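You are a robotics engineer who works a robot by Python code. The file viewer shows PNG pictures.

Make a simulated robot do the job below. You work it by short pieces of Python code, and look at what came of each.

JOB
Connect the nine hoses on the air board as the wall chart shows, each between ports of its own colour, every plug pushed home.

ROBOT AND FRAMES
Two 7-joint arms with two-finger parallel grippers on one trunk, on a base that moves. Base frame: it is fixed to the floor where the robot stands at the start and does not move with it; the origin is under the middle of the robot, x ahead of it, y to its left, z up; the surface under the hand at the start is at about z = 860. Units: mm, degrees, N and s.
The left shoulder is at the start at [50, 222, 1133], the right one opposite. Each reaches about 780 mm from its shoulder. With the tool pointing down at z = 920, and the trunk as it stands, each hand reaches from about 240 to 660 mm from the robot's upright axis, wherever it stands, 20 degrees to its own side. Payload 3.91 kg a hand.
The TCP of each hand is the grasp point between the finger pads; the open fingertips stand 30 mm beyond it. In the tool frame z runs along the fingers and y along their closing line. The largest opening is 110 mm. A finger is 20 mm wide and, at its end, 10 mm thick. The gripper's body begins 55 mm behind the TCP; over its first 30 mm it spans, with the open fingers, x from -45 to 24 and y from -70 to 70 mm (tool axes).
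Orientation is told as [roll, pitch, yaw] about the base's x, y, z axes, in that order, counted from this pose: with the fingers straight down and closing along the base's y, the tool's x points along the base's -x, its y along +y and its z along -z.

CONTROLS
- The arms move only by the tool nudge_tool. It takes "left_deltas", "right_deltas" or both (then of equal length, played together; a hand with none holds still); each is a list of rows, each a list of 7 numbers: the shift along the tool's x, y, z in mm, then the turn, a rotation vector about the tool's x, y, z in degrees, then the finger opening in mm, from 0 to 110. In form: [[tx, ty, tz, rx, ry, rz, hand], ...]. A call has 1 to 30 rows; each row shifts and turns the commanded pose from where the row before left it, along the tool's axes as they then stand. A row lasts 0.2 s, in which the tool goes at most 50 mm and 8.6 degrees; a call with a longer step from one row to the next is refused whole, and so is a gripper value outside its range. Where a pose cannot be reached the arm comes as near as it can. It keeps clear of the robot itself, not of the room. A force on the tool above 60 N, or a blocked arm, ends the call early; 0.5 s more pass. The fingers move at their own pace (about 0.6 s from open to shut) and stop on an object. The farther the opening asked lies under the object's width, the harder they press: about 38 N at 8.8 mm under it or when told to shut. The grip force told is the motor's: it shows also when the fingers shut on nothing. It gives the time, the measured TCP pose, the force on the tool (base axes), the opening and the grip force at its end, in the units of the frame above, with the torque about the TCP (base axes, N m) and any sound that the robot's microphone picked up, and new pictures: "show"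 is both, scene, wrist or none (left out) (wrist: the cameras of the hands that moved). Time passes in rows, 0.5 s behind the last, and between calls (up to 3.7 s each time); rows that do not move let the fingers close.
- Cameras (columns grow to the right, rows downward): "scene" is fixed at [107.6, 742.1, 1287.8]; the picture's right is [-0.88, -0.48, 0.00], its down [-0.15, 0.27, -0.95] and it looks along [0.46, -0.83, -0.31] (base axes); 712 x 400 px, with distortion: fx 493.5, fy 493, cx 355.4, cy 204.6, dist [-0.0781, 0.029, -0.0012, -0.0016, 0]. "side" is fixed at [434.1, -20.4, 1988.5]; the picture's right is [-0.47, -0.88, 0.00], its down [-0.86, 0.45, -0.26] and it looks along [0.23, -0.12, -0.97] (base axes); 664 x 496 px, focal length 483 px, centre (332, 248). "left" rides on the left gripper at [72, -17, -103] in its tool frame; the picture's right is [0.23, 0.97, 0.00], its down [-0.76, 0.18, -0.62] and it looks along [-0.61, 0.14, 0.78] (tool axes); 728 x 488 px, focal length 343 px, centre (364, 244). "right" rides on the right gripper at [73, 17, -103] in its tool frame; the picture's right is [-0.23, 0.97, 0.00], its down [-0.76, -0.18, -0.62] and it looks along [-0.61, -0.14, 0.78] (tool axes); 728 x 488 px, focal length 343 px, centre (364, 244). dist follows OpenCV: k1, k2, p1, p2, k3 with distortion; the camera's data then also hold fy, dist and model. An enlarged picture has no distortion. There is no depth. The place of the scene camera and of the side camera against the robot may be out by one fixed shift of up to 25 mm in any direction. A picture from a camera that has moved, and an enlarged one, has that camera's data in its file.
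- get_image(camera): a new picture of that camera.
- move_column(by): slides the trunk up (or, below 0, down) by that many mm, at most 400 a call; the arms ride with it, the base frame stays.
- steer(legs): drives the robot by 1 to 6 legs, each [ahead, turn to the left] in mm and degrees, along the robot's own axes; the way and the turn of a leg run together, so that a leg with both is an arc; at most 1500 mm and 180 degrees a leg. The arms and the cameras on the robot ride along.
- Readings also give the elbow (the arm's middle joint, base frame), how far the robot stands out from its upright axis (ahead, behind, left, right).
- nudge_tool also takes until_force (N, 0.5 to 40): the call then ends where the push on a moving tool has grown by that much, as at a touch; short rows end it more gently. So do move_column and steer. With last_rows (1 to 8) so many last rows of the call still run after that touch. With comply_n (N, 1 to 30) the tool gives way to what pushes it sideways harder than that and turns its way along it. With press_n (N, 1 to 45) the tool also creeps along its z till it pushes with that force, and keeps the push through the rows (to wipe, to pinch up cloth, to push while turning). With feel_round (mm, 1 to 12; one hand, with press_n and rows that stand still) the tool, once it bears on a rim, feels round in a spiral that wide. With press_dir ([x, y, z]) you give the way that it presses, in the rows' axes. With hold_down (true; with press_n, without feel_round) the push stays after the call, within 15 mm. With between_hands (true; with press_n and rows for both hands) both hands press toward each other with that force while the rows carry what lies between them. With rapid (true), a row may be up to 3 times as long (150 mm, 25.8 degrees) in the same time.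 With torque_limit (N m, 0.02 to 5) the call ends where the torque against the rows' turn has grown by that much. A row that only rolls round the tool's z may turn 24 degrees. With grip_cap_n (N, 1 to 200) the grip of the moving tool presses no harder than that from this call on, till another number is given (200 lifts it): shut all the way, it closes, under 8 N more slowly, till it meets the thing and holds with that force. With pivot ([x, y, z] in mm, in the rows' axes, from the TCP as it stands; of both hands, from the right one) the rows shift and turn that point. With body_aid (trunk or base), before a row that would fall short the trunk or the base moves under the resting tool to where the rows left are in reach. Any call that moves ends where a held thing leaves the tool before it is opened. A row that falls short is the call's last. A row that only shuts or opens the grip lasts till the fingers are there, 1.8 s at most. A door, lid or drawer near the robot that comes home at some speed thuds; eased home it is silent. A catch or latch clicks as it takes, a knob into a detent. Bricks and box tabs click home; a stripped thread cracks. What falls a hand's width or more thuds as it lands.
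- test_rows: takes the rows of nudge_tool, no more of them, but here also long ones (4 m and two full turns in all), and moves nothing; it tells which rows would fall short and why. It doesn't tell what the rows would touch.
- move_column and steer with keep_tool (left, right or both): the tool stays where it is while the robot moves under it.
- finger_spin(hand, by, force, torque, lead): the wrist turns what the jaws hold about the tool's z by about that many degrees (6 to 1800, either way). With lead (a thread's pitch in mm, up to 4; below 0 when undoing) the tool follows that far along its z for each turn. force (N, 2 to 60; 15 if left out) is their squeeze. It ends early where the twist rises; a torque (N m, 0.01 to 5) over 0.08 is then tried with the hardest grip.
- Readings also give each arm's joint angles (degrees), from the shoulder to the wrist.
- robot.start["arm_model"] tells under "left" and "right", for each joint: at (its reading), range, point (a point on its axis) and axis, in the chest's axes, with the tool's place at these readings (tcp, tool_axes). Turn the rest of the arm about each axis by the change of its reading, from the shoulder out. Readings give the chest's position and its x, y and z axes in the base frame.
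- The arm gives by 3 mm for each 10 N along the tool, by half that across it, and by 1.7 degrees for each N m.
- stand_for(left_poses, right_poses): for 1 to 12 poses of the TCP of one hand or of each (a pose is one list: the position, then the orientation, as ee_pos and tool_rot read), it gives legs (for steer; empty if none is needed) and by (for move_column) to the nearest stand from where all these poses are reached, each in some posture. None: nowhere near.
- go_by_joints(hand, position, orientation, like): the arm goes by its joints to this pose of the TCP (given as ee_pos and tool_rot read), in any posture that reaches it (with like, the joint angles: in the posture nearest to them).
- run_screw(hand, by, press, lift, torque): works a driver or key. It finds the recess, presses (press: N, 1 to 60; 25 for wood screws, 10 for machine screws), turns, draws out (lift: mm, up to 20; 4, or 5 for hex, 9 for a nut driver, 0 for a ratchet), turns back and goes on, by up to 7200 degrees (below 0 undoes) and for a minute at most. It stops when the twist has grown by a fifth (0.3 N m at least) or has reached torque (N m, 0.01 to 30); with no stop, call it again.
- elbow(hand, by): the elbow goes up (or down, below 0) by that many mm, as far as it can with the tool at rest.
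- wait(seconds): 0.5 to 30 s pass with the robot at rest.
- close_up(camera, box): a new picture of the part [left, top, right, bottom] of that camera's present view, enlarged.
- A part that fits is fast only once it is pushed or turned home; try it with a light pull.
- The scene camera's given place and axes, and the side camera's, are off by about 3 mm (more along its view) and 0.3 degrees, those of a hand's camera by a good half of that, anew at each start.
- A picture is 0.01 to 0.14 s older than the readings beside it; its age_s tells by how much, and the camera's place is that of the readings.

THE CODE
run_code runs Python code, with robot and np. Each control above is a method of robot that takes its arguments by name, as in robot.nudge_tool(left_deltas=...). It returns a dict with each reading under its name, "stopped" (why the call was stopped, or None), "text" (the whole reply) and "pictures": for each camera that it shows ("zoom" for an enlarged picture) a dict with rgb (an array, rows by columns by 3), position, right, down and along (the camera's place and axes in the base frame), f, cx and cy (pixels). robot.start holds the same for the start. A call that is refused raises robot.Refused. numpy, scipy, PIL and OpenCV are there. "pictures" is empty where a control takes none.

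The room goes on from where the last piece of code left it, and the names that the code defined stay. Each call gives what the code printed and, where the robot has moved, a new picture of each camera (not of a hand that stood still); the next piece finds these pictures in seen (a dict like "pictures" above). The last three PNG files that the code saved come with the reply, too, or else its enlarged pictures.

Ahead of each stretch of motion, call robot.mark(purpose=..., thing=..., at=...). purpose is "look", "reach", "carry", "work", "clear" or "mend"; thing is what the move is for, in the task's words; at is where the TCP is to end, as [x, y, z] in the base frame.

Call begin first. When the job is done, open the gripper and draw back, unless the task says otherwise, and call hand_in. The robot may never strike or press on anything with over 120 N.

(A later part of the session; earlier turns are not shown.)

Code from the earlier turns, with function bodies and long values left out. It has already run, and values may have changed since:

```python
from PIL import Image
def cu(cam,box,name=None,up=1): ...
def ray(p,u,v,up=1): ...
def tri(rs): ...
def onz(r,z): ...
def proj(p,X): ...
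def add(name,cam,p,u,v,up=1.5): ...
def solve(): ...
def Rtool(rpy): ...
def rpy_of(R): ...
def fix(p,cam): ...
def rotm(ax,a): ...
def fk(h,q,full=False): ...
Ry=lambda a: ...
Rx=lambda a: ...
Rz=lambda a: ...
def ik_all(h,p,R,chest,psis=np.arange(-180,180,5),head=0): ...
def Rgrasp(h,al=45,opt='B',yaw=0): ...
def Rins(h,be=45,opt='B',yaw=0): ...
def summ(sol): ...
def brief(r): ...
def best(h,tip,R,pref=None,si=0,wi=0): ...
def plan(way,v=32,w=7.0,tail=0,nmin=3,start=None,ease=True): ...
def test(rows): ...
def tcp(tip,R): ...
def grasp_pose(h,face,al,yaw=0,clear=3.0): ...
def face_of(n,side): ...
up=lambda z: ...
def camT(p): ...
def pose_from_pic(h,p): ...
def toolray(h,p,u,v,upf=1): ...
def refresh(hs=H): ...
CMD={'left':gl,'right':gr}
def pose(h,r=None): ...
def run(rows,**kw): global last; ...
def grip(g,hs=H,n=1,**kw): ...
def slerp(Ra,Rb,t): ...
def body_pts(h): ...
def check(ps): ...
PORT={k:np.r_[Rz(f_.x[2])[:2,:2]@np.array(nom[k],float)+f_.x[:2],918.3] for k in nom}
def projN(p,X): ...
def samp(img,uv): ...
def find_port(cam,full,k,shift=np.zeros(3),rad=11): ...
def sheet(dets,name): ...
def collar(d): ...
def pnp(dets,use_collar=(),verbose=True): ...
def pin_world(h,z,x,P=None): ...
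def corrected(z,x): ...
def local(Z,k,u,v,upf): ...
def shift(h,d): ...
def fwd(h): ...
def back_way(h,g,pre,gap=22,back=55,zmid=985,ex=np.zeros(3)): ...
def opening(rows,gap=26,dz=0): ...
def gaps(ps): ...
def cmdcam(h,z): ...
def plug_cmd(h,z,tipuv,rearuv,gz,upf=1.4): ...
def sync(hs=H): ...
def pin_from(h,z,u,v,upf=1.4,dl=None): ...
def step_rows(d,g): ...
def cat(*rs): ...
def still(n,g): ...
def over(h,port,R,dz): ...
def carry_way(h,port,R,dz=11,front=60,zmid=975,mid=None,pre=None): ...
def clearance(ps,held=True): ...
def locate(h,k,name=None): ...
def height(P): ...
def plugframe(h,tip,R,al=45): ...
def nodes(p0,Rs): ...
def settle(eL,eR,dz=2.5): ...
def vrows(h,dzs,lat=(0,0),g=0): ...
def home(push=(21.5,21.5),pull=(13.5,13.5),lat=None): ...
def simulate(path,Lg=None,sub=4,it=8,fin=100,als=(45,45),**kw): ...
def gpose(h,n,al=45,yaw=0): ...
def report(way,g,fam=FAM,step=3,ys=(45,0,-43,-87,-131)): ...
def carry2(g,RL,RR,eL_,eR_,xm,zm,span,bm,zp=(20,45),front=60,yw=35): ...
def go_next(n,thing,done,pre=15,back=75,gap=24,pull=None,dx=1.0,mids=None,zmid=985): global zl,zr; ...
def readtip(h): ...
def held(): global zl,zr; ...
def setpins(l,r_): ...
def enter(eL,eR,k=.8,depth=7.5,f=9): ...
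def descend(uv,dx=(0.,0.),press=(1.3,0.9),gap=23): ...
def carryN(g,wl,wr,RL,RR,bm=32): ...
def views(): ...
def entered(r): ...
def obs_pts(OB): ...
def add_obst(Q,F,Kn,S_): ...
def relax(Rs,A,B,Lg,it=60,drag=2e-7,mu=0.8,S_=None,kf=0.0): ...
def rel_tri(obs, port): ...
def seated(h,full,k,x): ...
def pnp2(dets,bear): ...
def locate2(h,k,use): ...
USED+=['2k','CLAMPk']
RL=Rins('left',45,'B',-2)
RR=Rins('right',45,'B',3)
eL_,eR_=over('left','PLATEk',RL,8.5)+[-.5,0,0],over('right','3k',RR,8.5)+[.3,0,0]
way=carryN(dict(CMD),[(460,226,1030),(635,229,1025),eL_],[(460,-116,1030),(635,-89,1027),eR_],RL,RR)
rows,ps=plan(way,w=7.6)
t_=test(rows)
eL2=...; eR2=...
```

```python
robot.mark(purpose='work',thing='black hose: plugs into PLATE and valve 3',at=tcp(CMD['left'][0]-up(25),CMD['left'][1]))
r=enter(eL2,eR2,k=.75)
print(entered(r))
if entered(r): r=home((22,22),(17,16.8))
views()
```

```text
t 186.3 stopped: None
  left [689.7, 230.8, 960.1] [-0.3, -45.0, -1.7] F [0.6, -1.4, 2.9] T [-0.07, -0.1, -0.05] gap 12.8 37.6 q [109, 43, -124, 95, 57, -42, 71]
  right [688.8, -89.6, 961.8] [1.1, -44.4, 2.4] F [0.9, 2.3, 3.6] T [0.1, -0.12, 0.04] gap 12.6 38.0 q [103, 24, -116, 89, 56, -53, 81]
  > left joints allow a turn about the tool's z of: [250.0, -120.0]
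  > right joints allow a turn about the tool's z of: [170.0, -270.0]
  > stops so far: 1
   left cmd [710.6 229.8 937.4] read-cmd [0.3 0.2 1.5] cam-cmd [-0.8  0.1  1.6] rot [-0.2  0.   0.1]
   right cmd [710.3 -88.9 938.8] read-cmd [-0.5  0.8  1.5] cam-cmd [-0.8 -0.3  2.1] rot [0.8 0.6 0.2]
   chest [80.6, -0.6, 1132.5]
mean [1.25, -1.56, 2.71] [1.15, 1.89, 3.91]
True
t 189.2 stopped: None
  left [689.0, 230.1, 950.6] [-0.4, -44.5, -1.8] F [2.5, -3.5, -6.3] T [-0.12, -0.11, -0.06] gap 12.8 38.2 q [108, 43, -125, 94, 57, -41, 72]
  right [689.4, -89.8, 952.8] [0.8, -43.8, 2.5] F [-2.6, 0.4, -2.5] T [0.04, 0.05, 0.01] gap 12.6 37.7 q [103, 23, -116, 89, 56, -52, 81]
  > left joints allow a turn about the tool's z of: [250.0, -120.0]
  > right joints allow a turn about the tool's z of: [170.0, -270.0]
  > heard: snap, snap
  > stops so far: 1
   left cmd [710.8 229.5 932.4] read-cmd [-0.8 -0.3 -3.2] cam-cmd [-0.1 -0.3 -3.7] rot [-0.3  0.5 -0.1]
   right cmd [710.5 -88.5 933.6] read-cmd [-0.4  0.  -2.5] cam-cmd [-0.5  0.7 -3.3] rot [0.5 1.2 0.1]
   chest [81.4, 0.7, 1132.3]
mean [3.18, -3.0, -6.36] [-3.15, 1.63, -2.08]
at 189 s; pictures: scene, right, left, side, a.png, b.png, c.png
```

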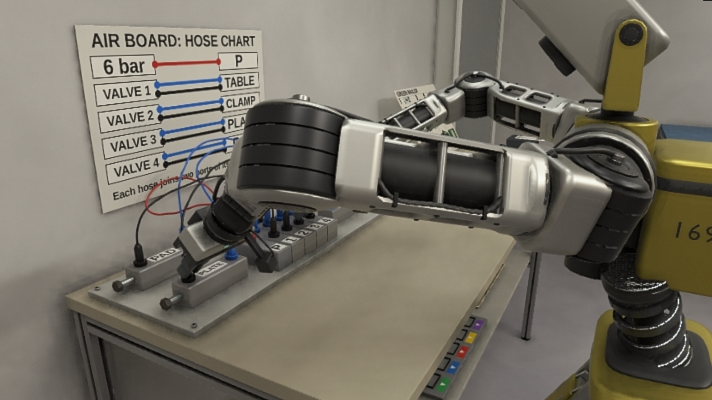

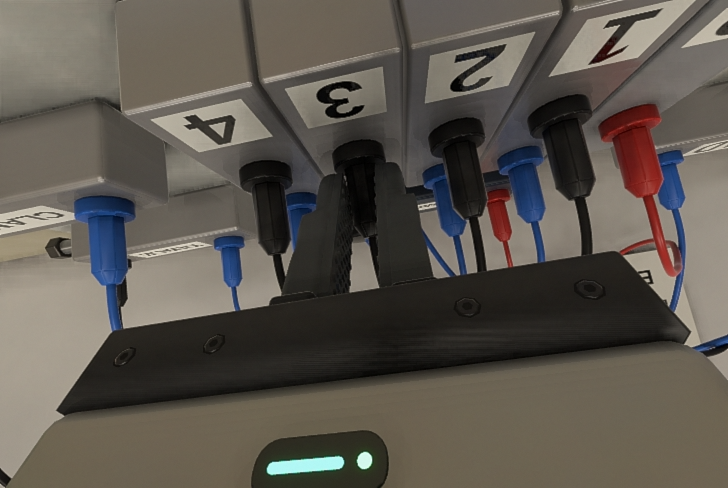

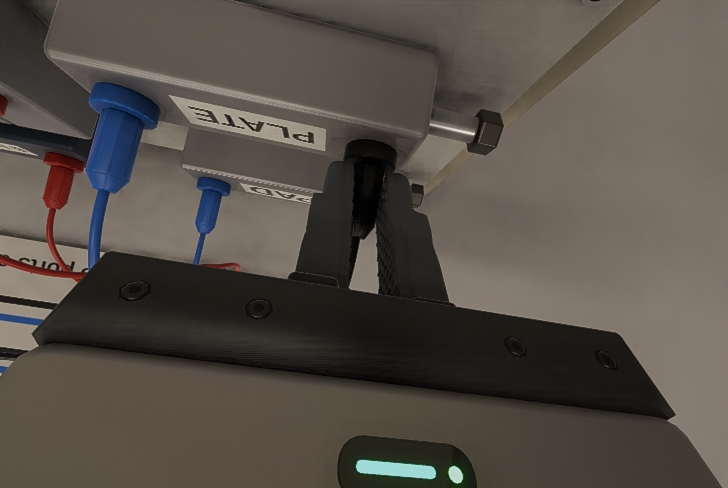

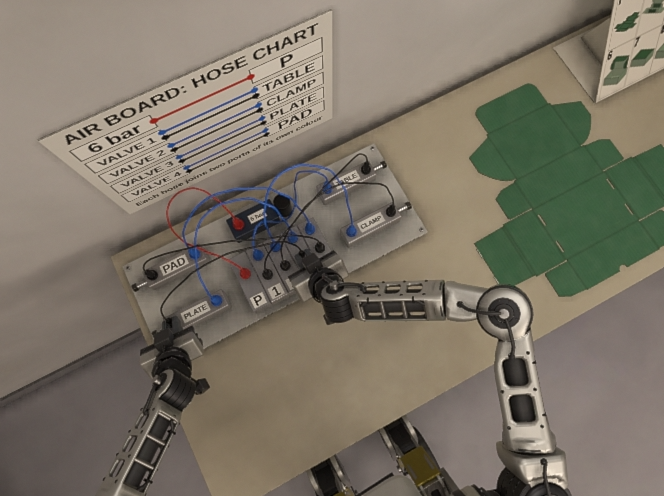

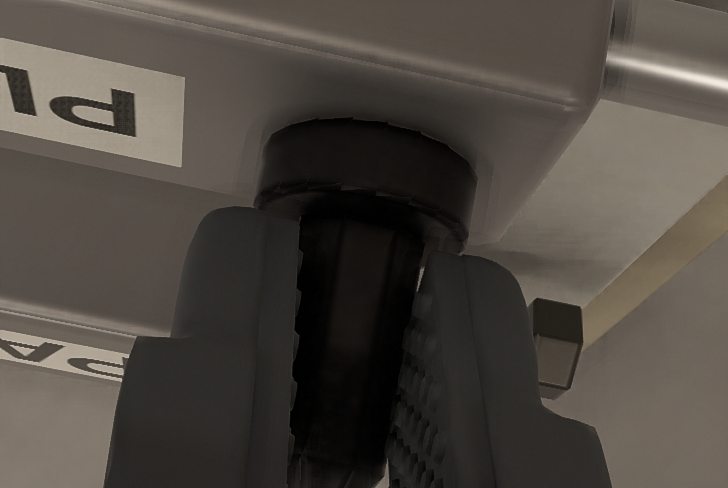

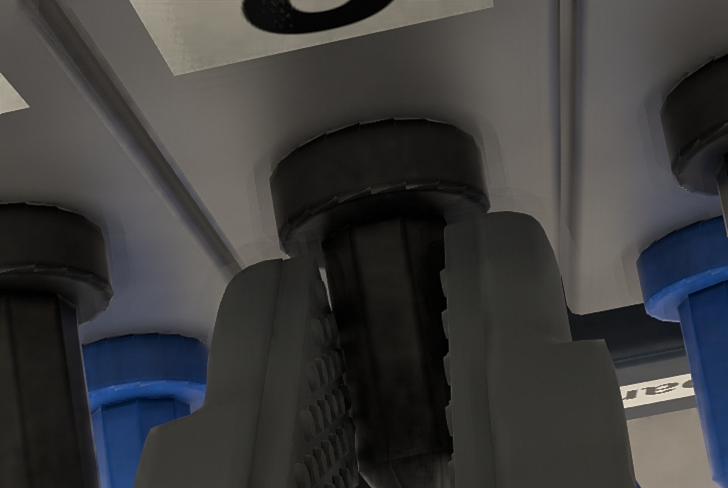

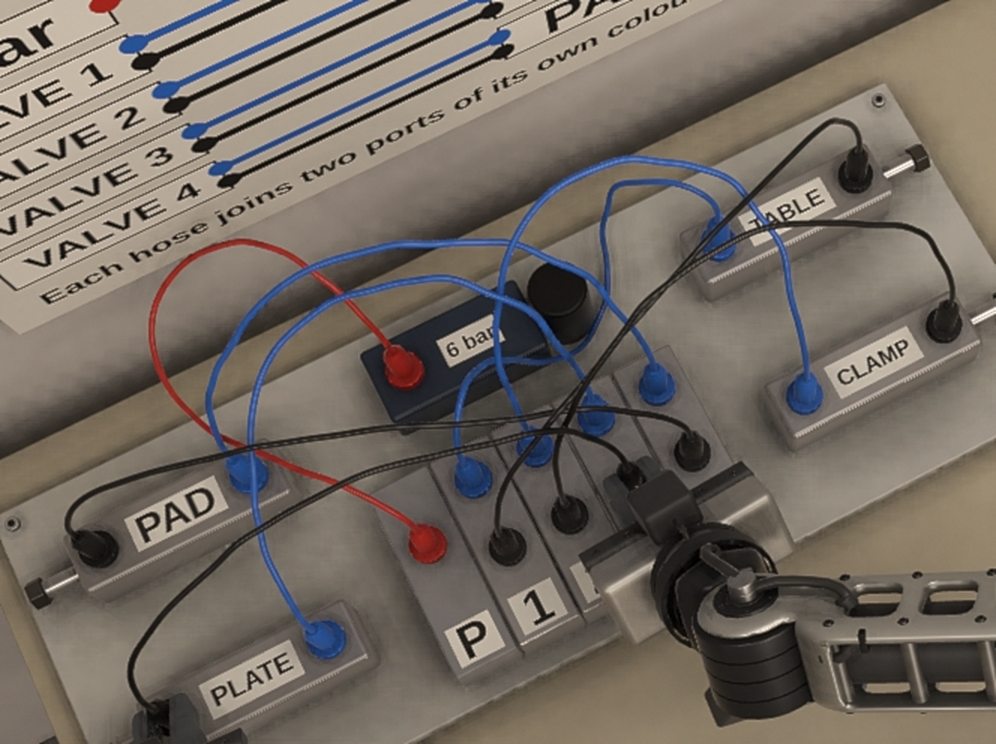

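```python
USED+=['3k','PLATEk']
way={};start={};head={}
for h,end in(('left',(565,215,1010)),('right',(565,-135,1010))):
    tip,R=CMD[h]; head[h+'_deltas']=[[0,0,0,0,0,0,26]]; start[h]=(tip,R,26)
    way[h]=[(tip-R[:,2]*65,R,26),(np.array(end,float),R,70)]
rows,ps=plan(way,start=start,v=28); clearance(ps); check(ps); t_=test(cat(head,rows))
if 'every row' in t_['text']:
    robot.mark(purpose='clear',thing='black hose (valve 3 - PLATE)',at=tcp(*way['left'][-1][:2]))
    r=run(cat(head,rows))
    cu('scene',[110,110,390,300],'a.png',1.6); views()
```

```text
least clearance of the hand bodies (61, 'right', 0, [653.0, -73.0, 979.0])
hand-hand min 219 ; span [318, 320, 321, 323, 328, 334, 341, 347, 350]
TEST 10 rows: every row is in reach
t 192.8 stopped: None
  left [543.8, 215.5, 1032.7] [-0.1, -44.8, -1.7] F [-0.5, -0.3, -0.9] T [-0.05, -0.01, 0.0] gap 69.8 0.1 q [126, 59, -123, 130, 58, -63, 80]
  right [544.9, -136.5, 1030.7] [1.1, -44.4, 2.4] F [-0.6, -0.5, 0.0] T [0.01, -0.02, 0.01] gap 69.6 0.0 q [119, 44, -114, 128, 58, -68, 90]
  > left joints allow a turn about the tool's z of: [260.0, -100.0]
  > right joints allow a turn about the tool's z of: [90.0, -280.0]
  > stops so far: 1
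   left cmd [ 565.  215. 1010.] read-cmd [-0.1 -0.2  1.4] cam-cmd [ 0.3 -1.1 -0.3] rot [-0.1  0.2  0.2]
   right cmd [ 565. -135. 1010.] read-cmd [ 0.8 -0.  -0.7] cam-cmd [ 0.6 -1.3  1. ] rot [0.8 0.6 0.2]
   chest [81.9, 0.3, 1132.8]
at 193 s; pictures: scene, right, left, side, a.png, c.png
```

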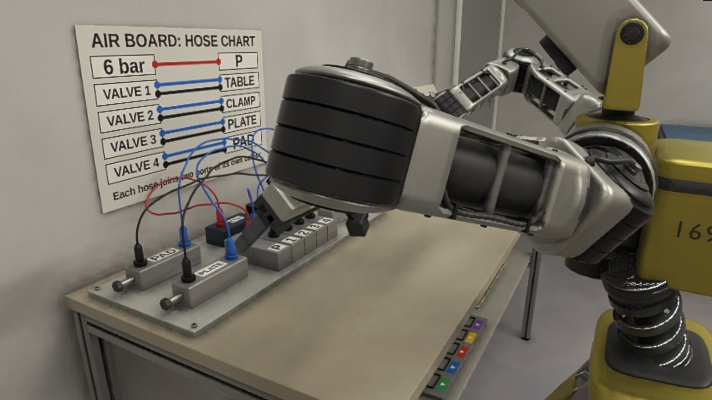

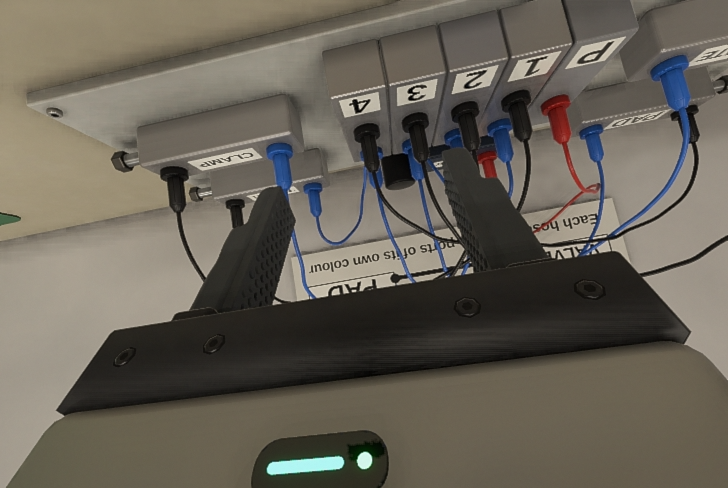

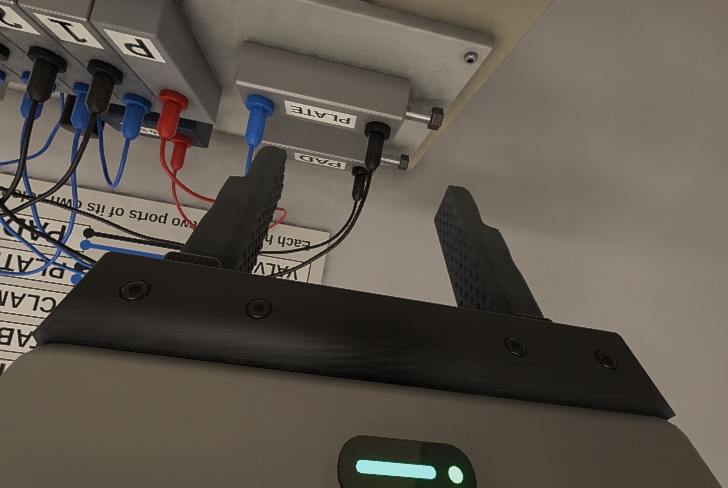

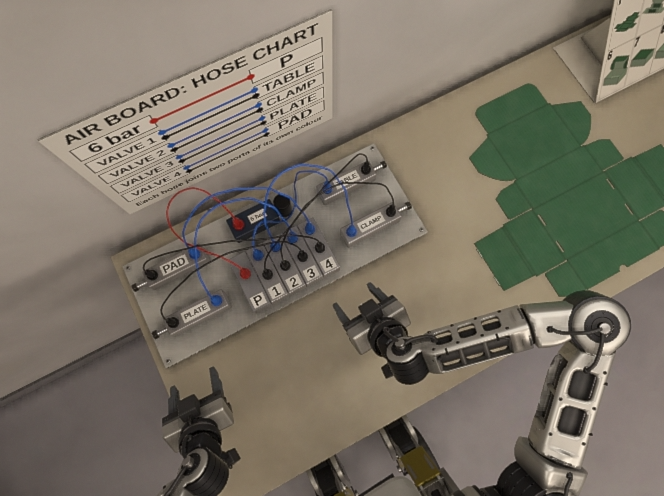

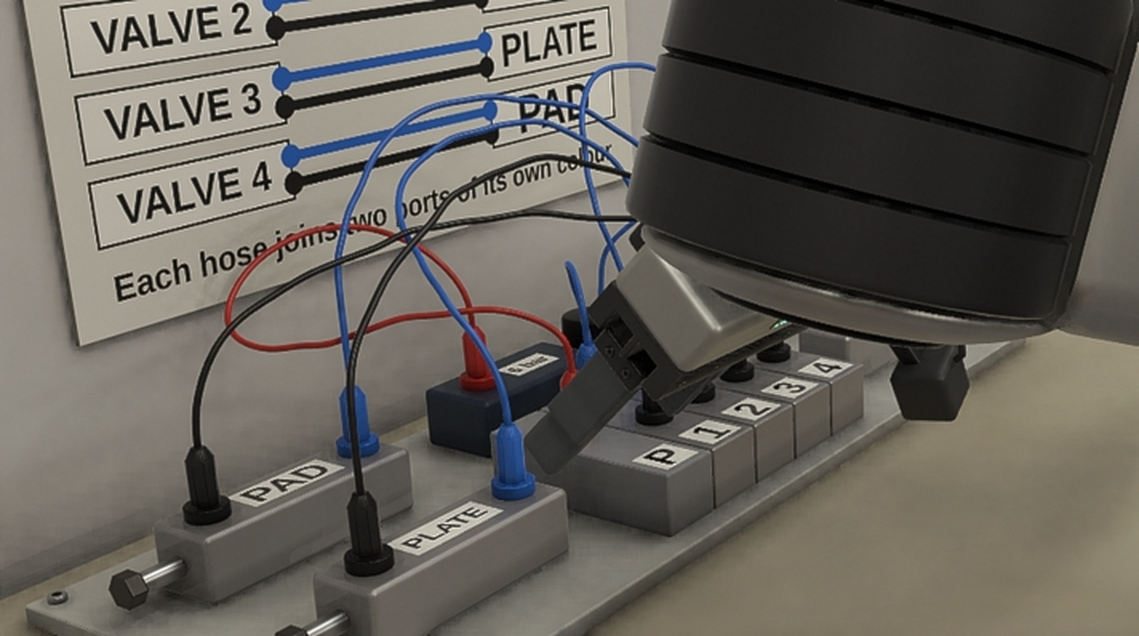

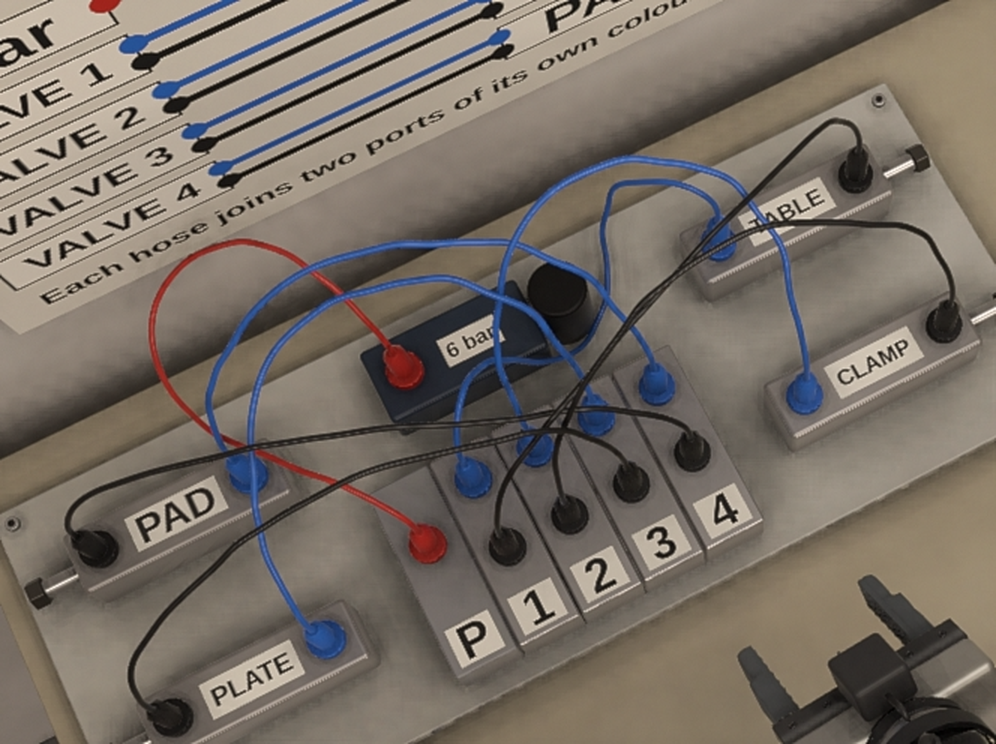

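```python
from PIL import ImageDraw
pics={c:robot.get_image(camera=c)['pictures'][c] for c in('left','right','scene')}
def tile(c,k):
    full=pics[c]; X=PORT[k]+up(12); uv=projN(full,X); Hh,Ww=full['rgb'].shape[:2]
    x0,y0=np.clip(uv[0]-45,0,Ww-90),np.clip(uv[1]-40,0,Hh-80)
    z=cu(c,[int(x0),int(y0),int(x0+90),int(y0+80)]); q=projN(z,X); s=32*z['f']/((X-z['position'])@z['along'])
    im=Image.fromarray((255*(z['rgb']/255.)**.6).astype(np.uint8)).crop((int(q[0]-s),int(q[1]-s),int(q[0]+s),int(q[1]+s))).resize((330,330),Image.LANCZOS)
    if c!='scene': im=im.rotate(180)
    ImageDraw.Draw(im).text((4,4),k+' '+c,fill=(255,255,0)); return im
sel=[('scene','6bar'),('left','P'),('left','1b'),('left','2b'),('right','3b'),('right','4b'),('right','1k'),('right','2k'),('right','3k'),
     ('right','4k'),('right','TABLEb'),('right','TABLEk'),('right','CLAMPb'),('right','CLAMPk'),('left','PLATEb'),('left','PLATEk'),('scene','PADb'),('scene','PADk')]
for n,name in enumerate(('a.png','b.png')):
    M=Image.new('RGB',(990,990))
    for i,(c,k) in enumerate(sel[9*n:9*n+9]): M.paste(tile(c,k),(330*(i%3),330*(i//3)))
    M.save(name)
cu('side',[50,0,350,225],'c.png',1.5)
```

```text
at 193 s; pictures: a.png, b.png, c.png
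```

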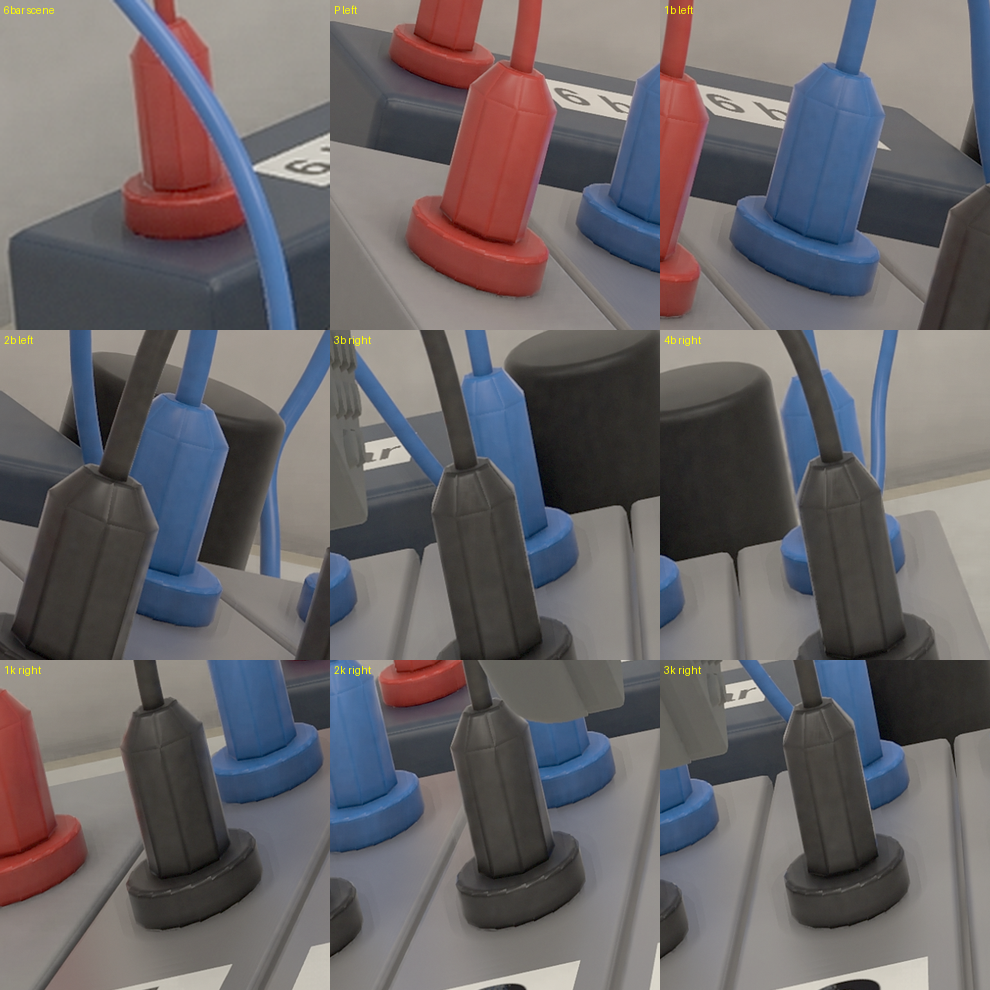

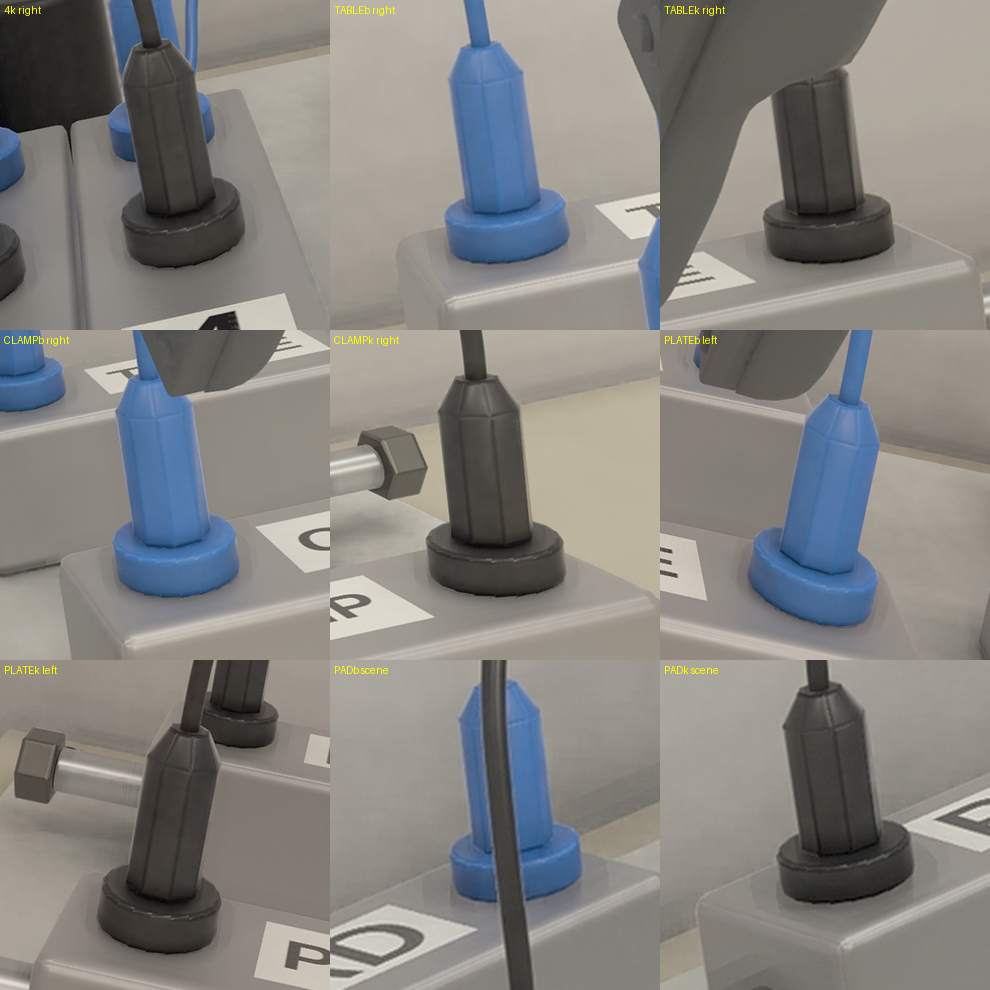

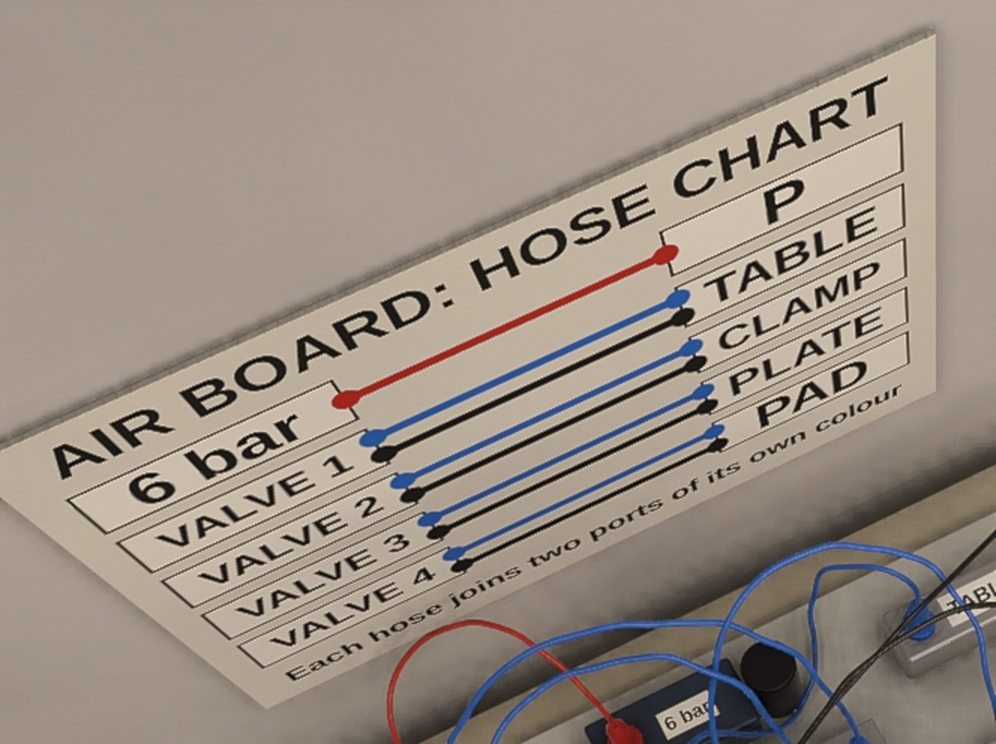

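Request:
hand_in()

```text
Handed in.
```

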